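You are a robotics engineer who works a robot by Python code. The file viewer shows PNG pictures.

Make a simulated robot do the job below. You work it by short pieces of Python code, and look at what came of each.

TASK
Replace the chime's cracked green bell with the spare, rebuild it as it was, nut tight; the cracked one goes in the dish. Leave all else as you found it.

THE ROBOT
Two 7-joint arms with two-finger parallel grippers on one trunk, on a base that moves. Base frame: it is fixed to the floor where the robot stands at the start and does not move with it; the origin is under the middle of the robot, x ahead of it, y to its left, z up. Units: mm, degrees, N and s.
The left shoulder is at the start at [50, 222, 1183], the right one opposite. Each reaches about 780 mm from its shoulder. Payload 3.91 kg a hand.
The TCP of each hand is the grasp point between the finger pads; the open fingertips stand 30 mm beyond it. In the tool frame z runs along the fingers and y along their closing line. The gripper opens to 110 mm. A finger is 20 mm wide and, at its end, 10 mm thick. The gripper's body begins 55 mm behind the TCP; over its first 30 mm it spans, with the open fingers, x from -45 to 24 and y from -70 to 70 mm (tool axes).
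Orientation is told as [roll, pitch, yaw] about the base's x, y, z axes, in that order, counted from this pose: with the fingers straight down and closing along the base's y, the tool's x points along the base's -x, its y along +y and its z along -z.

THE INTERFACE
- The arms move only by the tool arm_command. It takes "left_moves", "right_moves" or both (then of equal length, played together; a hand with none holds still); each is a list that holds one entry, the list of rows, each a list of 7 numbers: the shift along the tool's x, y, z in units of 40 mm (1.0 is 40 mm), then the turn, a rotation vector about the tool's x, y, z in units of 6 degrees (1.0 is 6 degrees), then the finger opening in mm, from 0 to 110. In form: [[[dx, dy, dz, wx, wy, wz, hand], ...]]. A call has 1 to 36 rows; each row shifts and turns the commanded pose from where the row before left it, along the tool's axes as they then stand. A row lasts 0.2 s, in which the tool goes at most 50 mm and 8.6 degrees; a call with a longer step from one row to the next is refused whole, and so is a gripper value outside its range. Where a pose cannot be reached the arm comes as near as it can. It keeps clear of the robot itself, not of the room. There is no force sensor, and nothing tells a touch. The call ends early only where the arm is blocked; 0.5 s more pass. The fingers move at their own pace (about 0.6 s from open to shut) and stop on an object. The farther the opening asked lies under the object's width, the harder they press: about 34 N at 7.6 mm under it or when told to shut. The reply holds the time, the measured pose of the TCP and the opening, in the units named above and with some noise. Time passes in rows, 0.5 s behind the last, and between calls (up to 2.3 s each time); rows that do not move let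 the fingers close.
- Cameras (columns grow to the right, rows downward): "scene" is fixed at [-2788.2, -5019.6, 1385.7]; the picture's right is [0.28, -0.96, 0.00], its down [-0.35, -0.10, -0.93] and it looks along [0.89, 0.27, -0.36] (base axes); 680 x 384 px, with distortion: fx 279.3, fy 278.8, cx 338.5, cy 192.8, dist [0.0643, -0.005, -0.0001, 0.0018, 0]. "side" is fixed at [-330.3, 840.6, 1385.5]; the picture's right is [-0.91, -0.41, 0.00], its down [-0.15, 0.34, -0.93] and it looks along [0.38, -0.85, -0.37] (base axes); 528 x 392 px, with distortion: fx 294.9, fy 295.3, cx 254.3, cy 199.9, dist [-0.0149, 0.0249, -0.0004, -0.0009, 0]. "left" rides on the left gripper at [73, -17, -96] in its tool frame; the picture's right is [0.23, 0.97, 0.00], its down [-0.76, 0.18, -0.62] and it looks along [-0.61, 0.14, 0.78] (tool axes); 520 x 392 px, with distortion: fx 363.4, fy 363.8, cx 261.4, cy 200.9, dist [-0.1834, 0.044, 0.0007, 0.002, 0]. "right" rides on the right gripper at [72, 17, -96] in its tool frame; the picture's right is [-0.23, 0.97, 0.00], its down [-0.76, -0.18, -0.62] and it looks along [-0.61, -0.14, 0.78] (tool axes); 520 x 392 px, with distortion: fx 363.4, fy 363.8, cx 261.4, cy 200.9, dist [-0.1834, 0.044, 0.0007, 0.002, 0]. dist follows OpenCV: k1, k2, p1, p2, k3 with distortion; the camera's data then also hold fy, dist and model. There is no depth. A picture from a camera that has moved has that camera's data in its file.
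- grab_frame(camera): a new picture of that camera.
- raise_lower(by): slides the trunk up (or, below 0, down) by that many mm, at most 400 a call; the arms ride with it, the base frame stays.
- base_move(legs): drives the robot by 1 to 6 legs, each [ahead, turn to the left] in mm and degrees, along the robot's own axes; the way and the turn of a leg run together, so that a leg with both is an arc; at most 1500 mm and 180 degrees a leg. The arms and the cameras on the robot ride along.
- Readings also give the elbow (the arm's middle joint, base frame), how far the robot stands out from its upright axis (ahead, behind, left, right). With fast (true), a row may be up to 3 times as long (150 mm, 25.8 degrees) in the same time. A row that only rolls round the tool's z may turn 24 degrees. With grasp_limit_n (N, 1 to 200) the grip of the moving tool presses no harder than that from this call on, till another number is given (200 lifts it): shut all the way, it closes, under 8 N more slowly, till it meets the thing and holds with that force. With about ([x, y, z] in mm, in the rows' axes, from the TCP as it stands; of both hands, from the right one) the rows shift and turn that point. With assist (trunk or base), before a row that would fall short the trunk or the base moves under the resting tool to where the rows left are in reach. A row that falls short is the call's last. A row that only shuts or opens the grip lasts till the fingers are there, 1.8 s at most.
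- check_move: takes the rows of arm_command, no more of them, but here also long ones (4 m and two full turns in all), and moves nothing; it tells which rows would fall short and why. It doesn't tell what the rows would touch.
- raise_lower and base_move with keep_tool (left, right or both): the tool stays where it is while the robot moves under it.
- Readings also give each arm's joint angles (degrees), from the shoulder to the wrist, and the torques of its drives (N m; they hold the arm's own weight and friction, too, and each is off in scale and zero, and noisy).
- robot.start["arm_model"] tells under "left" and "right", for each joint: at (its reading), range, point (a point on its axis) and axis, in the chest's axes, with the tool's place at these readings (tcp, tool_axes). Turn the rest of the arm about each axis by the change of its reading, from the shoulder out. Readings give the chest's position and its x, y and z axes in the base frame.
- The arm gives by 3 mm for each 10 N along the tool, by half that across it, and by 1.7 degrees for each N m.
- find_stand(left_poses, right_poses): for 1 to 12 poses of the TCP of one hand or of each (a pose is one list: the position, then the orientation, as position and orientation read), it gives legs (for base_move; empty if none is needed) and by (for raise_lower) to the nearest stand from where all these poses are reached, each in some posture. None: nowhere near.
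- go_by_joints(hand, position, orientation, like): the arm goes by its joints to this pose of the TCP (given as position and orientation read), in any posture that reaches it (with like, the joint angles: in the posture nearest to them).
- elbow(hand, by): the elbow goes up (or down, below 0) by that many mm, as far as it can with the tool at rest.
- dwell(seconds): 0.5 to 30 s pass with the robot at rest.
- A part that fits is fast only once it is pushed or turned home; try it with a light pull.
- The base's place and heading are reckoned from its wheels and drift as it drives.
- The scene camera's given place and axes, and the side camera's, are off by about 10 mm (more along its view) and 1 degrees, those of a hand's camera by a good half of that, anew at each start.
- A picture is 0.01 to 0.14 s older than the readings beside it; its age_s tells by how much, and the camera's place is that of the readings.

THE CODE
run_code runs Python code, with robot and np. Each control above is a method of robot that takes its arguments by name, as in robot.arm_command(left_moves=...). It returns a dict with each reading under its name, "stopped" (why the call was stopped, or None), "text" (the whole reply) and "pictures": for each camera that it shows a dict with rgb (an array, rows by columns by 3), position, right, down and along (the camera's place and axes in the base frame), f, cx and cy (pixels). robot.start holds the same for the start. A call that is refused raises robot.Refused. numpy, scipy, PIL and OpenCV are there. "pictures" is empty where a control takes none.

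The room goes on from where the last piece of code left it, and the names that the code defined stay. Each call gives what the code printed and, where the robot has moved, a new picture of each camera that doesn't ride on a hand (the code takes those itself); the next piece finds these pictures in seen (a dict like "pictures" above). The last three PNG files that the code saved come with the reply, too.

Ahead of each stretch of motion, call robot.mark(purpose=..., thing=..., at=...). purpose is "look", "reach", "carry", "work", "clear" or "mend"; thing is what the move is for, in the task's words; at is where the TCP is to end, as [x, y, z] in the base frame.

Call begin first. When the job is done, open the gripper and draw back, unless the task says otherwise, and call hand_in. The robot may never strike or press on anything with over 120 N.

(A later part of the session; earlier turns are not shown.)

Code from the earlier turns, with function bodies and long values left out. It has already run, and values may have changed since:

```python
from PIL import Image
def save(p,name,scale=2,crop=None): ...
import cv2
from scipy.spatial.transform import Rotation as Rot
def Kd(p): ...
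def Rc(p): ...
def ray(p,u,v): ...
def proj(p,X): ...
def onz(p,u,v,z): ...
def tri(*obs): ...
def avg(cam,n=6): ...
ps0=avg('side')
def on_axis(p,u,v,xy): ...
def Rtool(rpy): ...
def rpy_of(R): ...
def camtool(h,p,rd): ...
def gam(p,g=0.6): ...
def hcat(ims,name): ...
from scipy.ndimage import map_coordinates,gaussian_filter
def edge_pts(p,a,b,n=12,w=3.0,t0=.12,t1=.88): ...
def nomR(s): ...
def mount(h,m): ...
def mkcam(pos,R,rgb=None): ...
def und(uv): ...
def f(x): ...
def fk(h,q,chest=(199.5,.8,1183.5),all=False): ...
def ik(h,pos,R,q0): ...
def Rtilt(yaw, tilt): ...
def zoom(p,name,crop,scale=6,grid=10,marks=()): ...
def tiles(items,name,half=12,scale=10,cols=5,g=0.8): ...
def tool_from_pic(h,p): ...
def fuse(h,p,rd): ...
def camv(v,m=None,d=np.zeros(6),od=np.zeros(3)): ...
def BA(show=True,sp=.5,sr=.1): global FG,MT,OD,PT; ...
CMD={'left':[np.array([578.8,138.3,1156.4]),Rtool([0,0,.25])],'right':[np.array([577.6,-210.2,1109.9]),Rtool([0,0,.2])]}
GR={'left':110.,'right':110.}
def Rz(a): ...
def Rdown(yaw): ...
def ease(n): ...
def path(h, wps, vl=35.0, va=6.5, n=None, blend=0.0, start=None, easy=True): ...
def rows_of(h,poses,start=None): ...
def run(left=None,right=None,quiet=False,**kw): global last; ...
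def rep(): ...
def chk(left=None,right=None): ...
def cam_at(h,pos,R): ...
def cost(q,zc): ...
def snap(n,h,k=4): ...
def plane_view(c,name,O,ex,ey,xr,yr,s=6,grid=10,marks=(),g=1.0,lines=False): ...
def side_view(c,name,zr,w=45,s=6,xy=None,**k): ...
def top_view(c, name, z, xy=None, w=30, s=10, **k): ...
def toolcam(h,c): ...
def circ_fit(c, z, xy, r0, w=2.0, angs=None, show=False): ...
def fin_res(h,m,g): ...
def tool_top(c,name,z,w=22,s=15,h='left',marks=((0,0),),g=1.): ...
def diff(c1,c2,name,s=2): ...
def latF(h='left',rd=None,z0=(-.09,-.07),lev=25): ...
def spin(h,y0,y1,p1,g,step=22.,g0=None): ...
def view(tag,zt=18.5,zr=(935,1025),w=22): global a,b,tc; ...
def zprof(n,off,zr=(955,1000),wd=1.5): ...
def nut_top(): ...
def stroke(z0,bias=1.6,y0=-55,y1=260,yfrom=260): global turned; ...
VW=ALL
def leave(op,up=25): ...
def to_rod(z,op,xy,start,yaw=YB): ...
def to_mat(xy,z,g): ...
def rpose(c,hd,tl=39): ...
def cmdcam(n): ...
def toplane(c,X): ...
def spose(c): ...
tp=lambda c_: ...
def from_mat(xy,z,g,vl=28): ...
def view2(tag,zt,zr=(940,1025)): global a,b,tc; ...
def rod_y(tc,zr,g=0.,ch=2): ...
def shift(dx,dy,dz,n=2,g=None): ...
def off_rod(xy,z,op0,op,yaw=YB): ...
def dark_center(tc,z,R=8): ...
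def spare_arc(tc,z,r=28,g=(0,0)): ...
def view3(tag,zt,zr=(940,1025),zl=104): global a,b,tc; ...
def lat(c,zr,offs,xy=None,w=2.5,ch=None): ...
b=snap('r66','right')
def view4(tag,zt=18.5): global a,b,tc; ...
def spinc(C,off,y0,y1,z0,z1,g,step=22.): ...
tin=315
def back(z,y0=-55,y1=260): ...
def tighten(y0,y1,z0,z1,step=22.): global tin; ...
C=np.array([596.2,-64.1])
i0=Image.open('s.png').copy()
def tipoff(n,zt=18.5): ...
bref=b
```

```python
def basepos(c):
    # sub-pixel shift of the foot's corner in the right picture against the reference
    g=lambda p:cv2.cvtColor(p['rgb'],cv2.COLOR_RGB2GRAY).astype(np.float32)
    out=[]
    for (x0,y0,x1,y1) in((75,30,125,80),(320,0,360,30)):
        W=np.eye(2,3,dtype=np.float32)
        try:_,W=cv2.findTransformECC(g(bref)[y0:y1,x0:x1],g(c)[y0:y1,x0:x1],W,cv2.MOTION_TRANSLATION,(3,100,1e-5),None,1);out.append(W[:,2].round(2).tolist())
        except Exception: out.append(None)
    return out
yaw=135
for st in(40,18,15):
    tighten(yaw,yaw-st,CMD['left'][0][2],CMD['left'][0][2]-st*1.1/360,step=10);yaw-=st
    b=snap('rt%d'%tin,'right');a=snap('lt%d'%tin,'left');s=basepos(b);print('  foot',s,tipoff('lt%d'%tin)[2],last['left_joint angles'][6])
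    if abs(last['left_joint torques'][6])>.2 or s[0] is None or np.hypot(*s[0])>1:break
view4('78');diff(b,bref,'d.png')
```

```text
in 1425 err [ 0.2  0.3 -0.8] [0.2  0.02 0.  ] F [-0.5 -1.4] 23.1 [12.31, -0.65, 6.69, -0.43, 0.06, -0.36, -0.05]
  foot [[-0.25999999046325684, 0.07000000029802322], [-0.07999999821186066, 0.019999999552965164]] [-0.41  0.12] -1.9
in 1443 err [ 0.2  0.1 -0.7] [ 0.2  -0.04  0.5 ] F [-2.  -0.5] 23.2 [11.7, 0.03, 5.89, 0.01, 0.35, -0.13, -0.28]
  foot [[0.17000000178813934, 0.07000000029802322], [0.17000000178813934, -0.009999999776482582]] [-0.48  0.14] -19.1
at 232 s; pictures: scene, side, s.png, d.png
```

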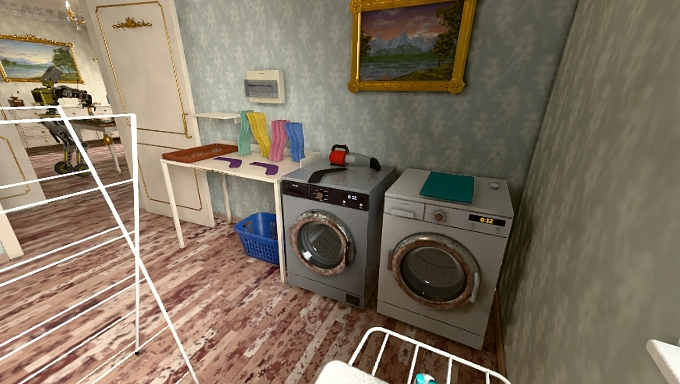

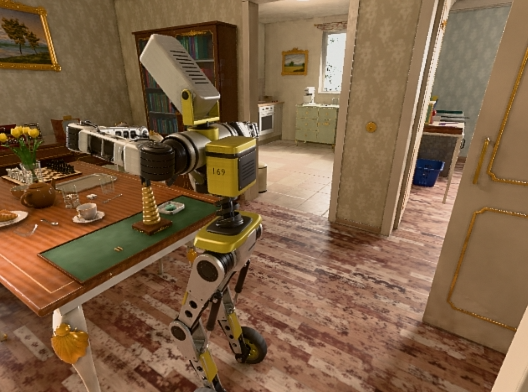

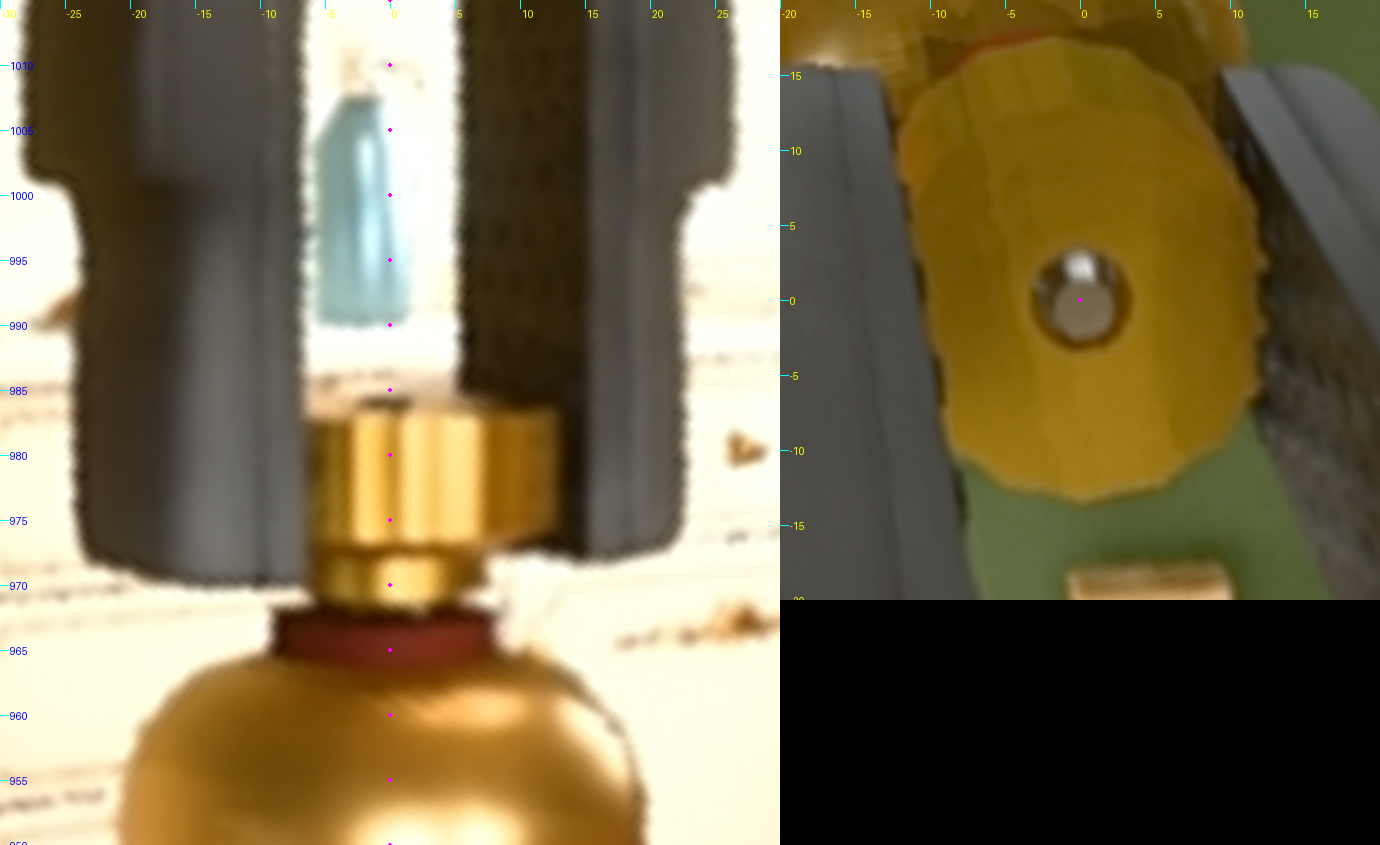

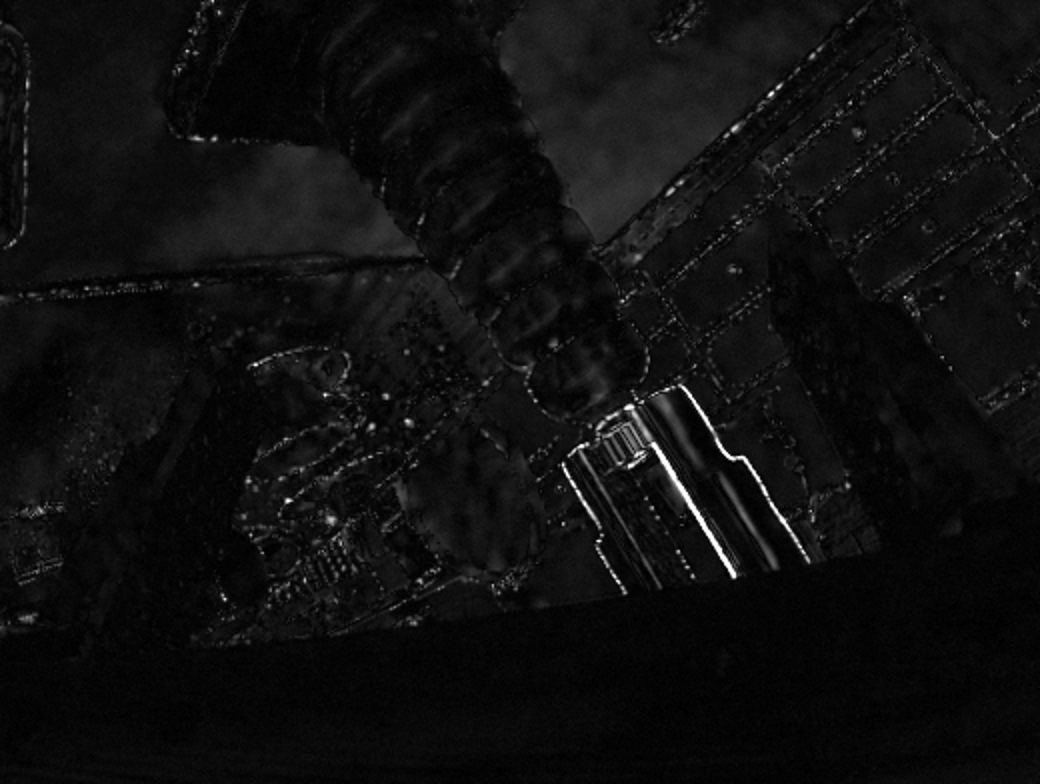

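```python
def outline(n,zt=17.8):
    tc=toolcam('left',VW[n]['c']);c0=circ_fit(tc,zt,(.3,0),3.3,1)[0];A=np.arange(135,225,1.);o=[]
    img=gaussian_filter(tc['rgb'].astype(float),(.4,.4,0));s=np.arange(11.8,14,.02)
    for t in np.radians(A):
        q=proj(tc,np.c_[c0[0]+s*np.cos(t),c0[1]+s*np.sin(t),0*s+zt]);g=map_coordinates(img[...,0]-img[...,2]*.5,[q[:,1],q[:,0]],order=3);o.append(s[np.abs(np.gradient(g)).argmax()])
    return A,np.array(o)
tighten(yaw,yaw-10,CMD['left'][0][2],CMD['left'][0][2]-.03,step=5);yaw-=10
view4('79');print(basepos(b),tipoff('l79')[2])
hcat([tool_top(VW[n]['c'],None,17.8,w=16,s=12,g=.7) for n in('l77','lt1425','l78','l79')],'t.png')
for n in('l76','l77','lt1425','l78','l79'):
    A,o=outline(n);o=o-np.polyval(np.polyfit(A,o,2),A)
    print(n,[(k,round(abs((o*np.exp(-1j*k*np.radians(A))).mean()),3),round(-np.degrees(np.angle((o*np.exp(-1j*k*np.radians(A))).mean()))/k,1)) for k in(16,18,20)])
```

```text
in 1453 err [ 0.2 -0.1 -0.8] [ 0.09 -0.04  0.8 ] F [0.1 0.5] 24.2 [12.24, 0.32, 6.21, -0.89, -0.12, 0.03, -0.35]
[[-0.07999999821186066, 0.09000000357627869], [-0.019999999552965164, 0.0]] [-0.48  0.13]
l76 [(16, np.float64(0.038), np.float64(-0.7)), (18, np.float64(0.076), np.float64(-3.2)), (20, np.float64(0.049), np.float64(-2.7))]
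l77 [(16, np.float64(0.103), np.float64(-1.0)), (18, np.float64(0.092), np.float64(-3.2)), (20, np.float64(0.084), np.float64(-5.8))]
lt1425 [(16, np.float64(0.104), np.float64(0.6)), (18, np.float64(0.074), np.float64(-0.3)), (20, np.float64(0.017), np.float64(-2.0))]
l78 [(16, np.float64(0.085), np.float64(-0.5)), (18, np.float64(0.063), np.float64(-1.1)), (20, np.float64(0.002), np.float64(-0.8))]
l79 [(16, np.float64(0.097), np.float64(-9.7)), (18, np.float64(0.07), np.float64(-9.0)), (20, np.float64(0.013), np.float64(-8.5))]
at 233 s; pictures: scene, side, s.png, t.png
```

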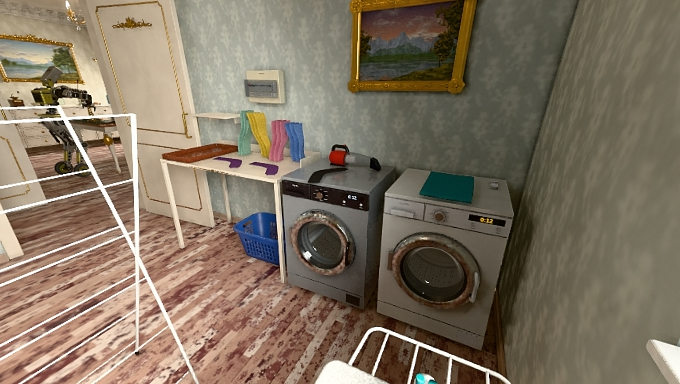

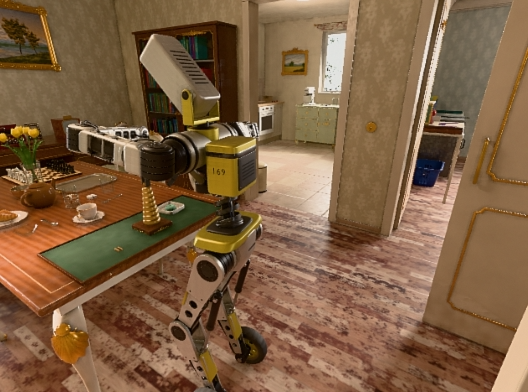

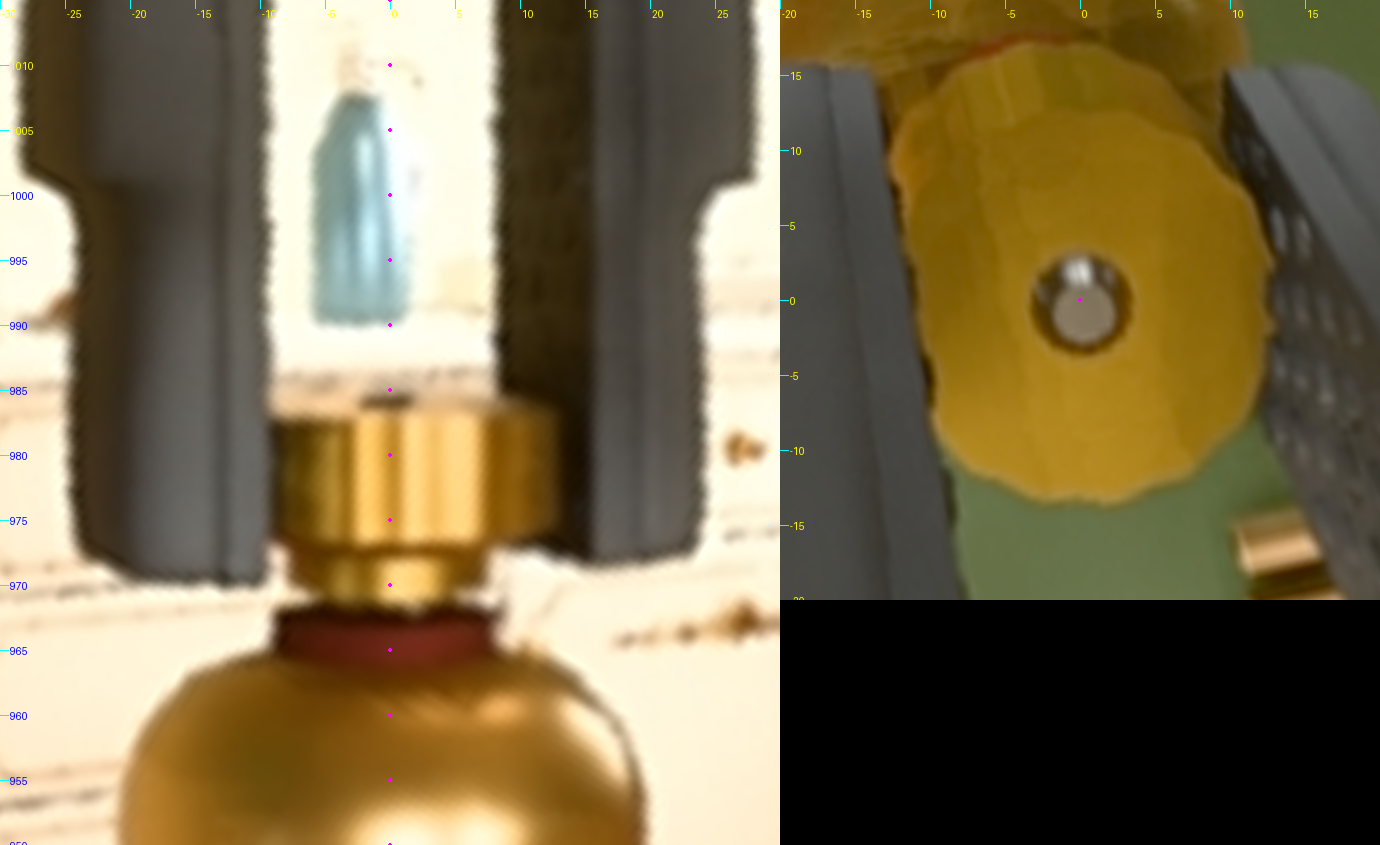

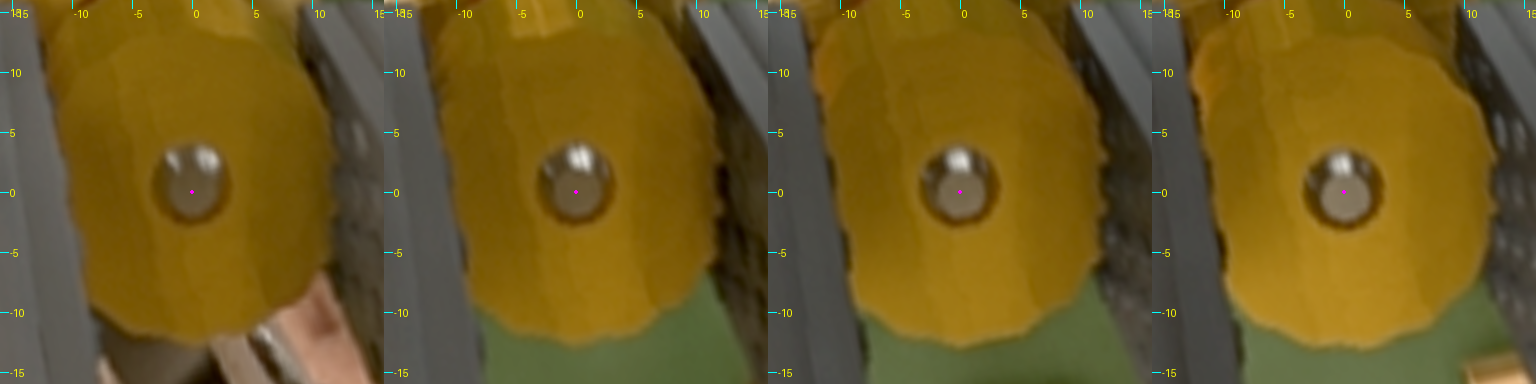

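```python
robot.mark(purpose='clear',thing='the nut',at=[545,110,1110])
P=CMD['left'][0].copy();R_=CMD['left'][1]
ps=[(P,R_,34),(P+[0,0,3],R_,44)];GR['left']=44
ps+=path('left',[(P+[0,0,60],R_,70)],n=3,start=ps[-1][:2])
run(left=ps,quiet=True)
b=snap('r80','right');a=snap('l80','left');save(a,'l.png')
hcat([side_view(VW[n]['c'],None,(750,1000),55,4.4,grid=10) for n in('r2','r80')]+[side_view(VW[n]['c'],None,(940,995),22,9,grid=5) for n in('r2','r80')],'s.png')
```

```text
at 234 s; pictures: scene, side, l.png, s.png
```

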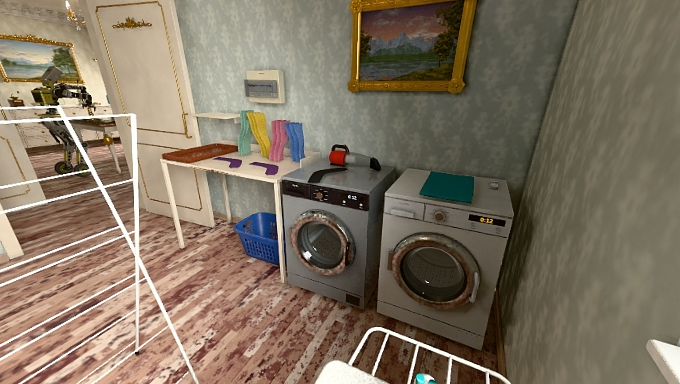

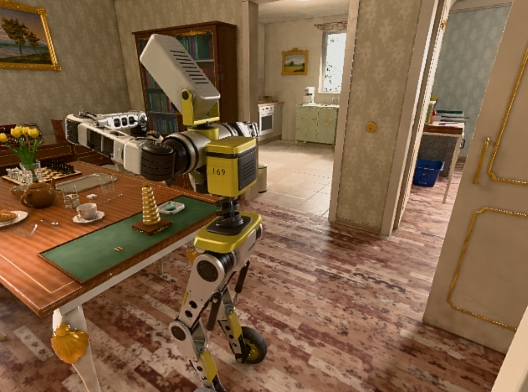

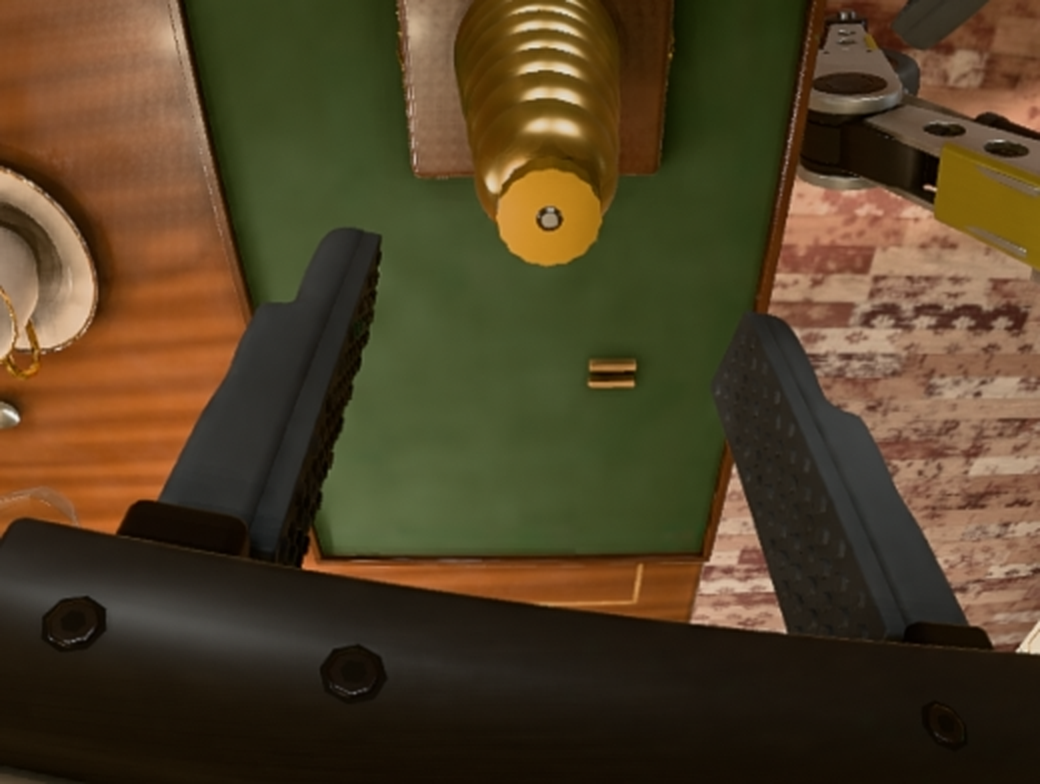

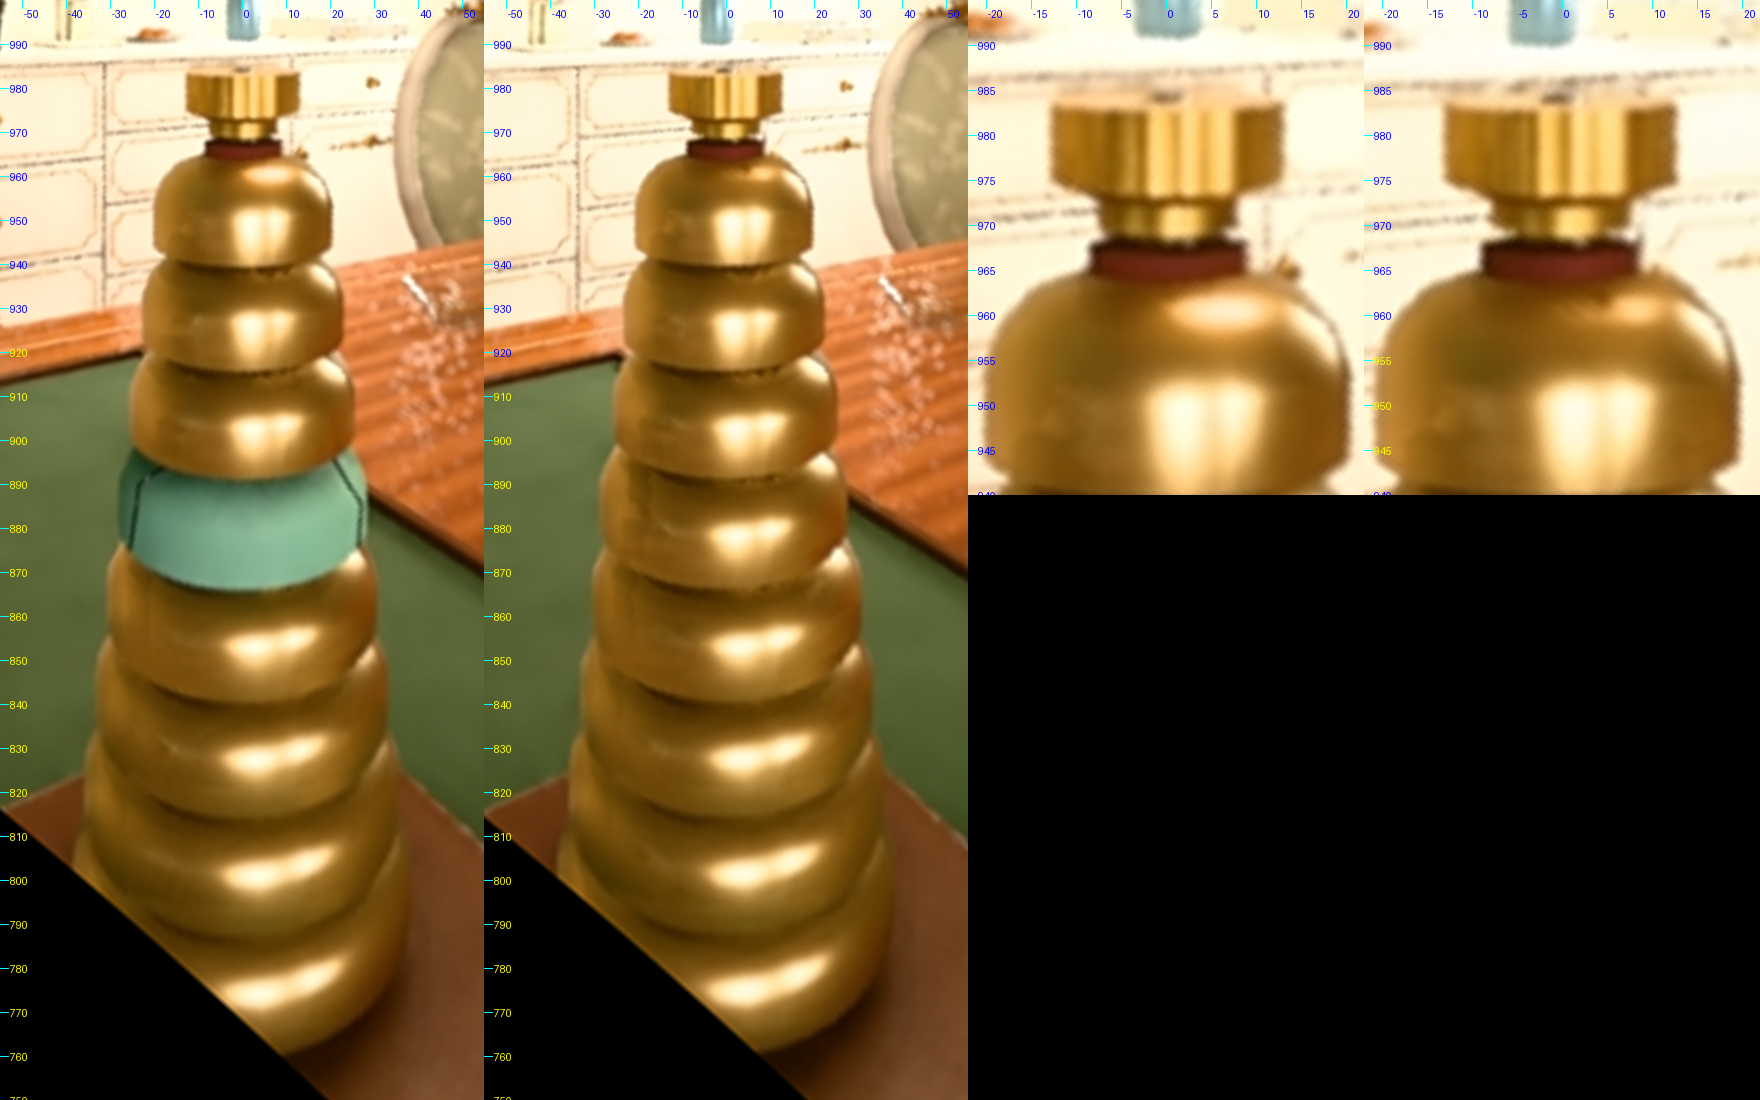

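```python
pl_=path('left',[([545,110,1110],Rdown(40),110)],n=8)
pr_=path('right',[([535,-260,1060],Rtool([10,-12,15]),110)],n=8)
t=chk(left=pl_,right=pr_);print(t)
if 'short' not in t:
    run(left=pl_,right=pr_)
    b=snap('r81','right');save(b,'r.png')
    hcat([zoom(p,None,(0,150,250,300),3.4,0) for p in(ps0,avg('side'))],'s.png')
```

```text
every row is in reach
left cmd [ 545.  110. 1110.] [ 0.  0. 40.] err [-1.3 -0.3 -0.8] [ 0.12 -0.29 -0.1 ] w 109.9 
   q [107.7, 37.4, -85.8, 118.1, -70.7, 96.4, -58.0] tq [10.58, -0.4, 5.28, -2.08, 0.04, 0.04, 0.0]
right cmd [ 535. -260. 1060.] [ 10. -12.  15.] err [-0.8 -1.6  1.9] [ 0.19  0.05 -0.06] w 109.8 
   q [74.8, 80.3, -59.7, 131.8, -80.5, 87.6, -143.9] tq [6.93, 1.56, 5.14, -0.91, -0.05, -0.2, -0.11]
at 236 s; pictures: scene, side, r.png, s.png
```

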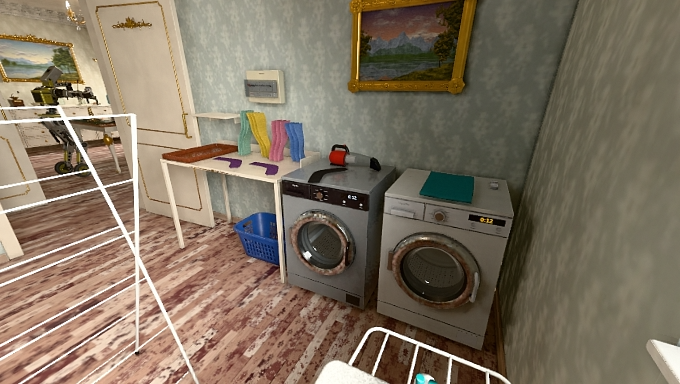

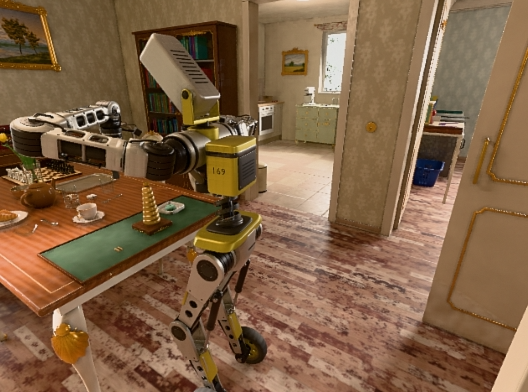

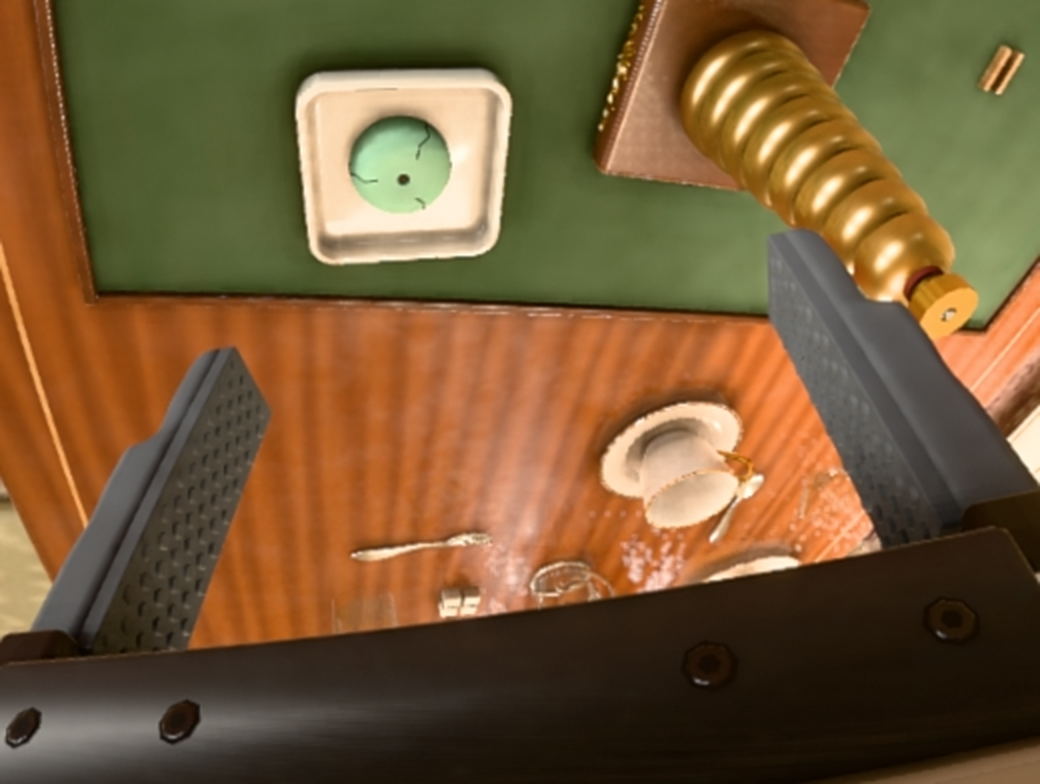

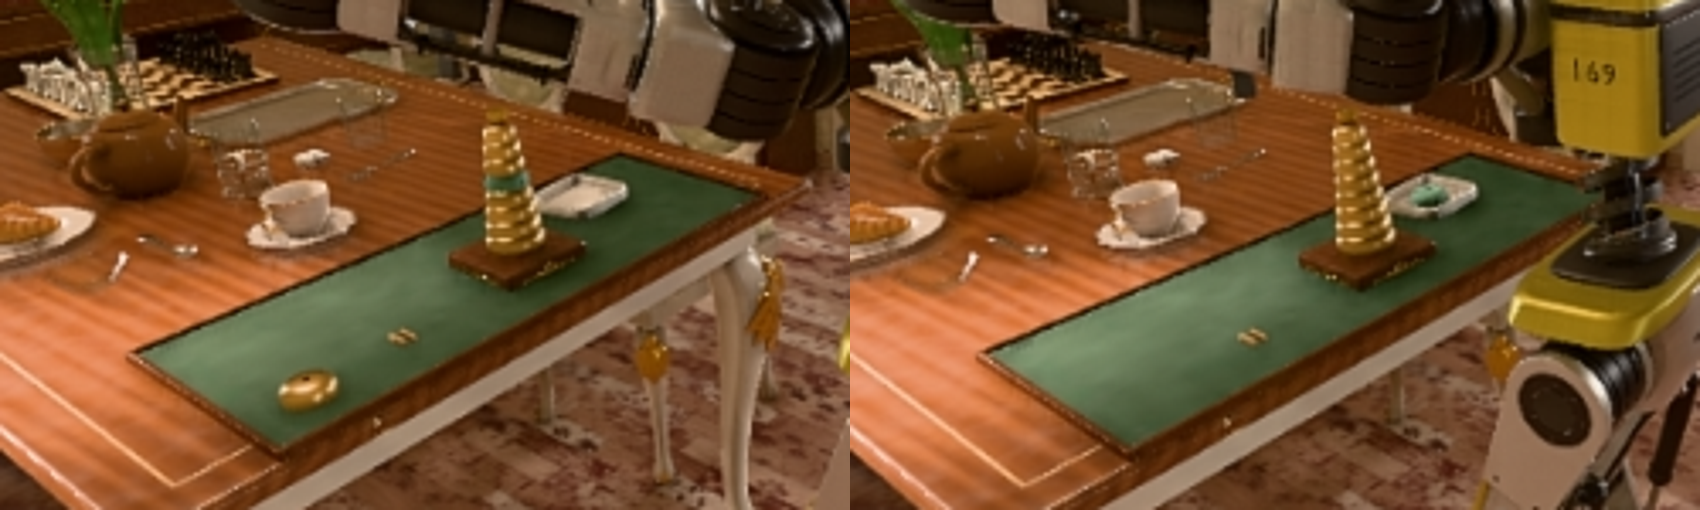

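Request:
hand_in()

```text
Handed in.
```

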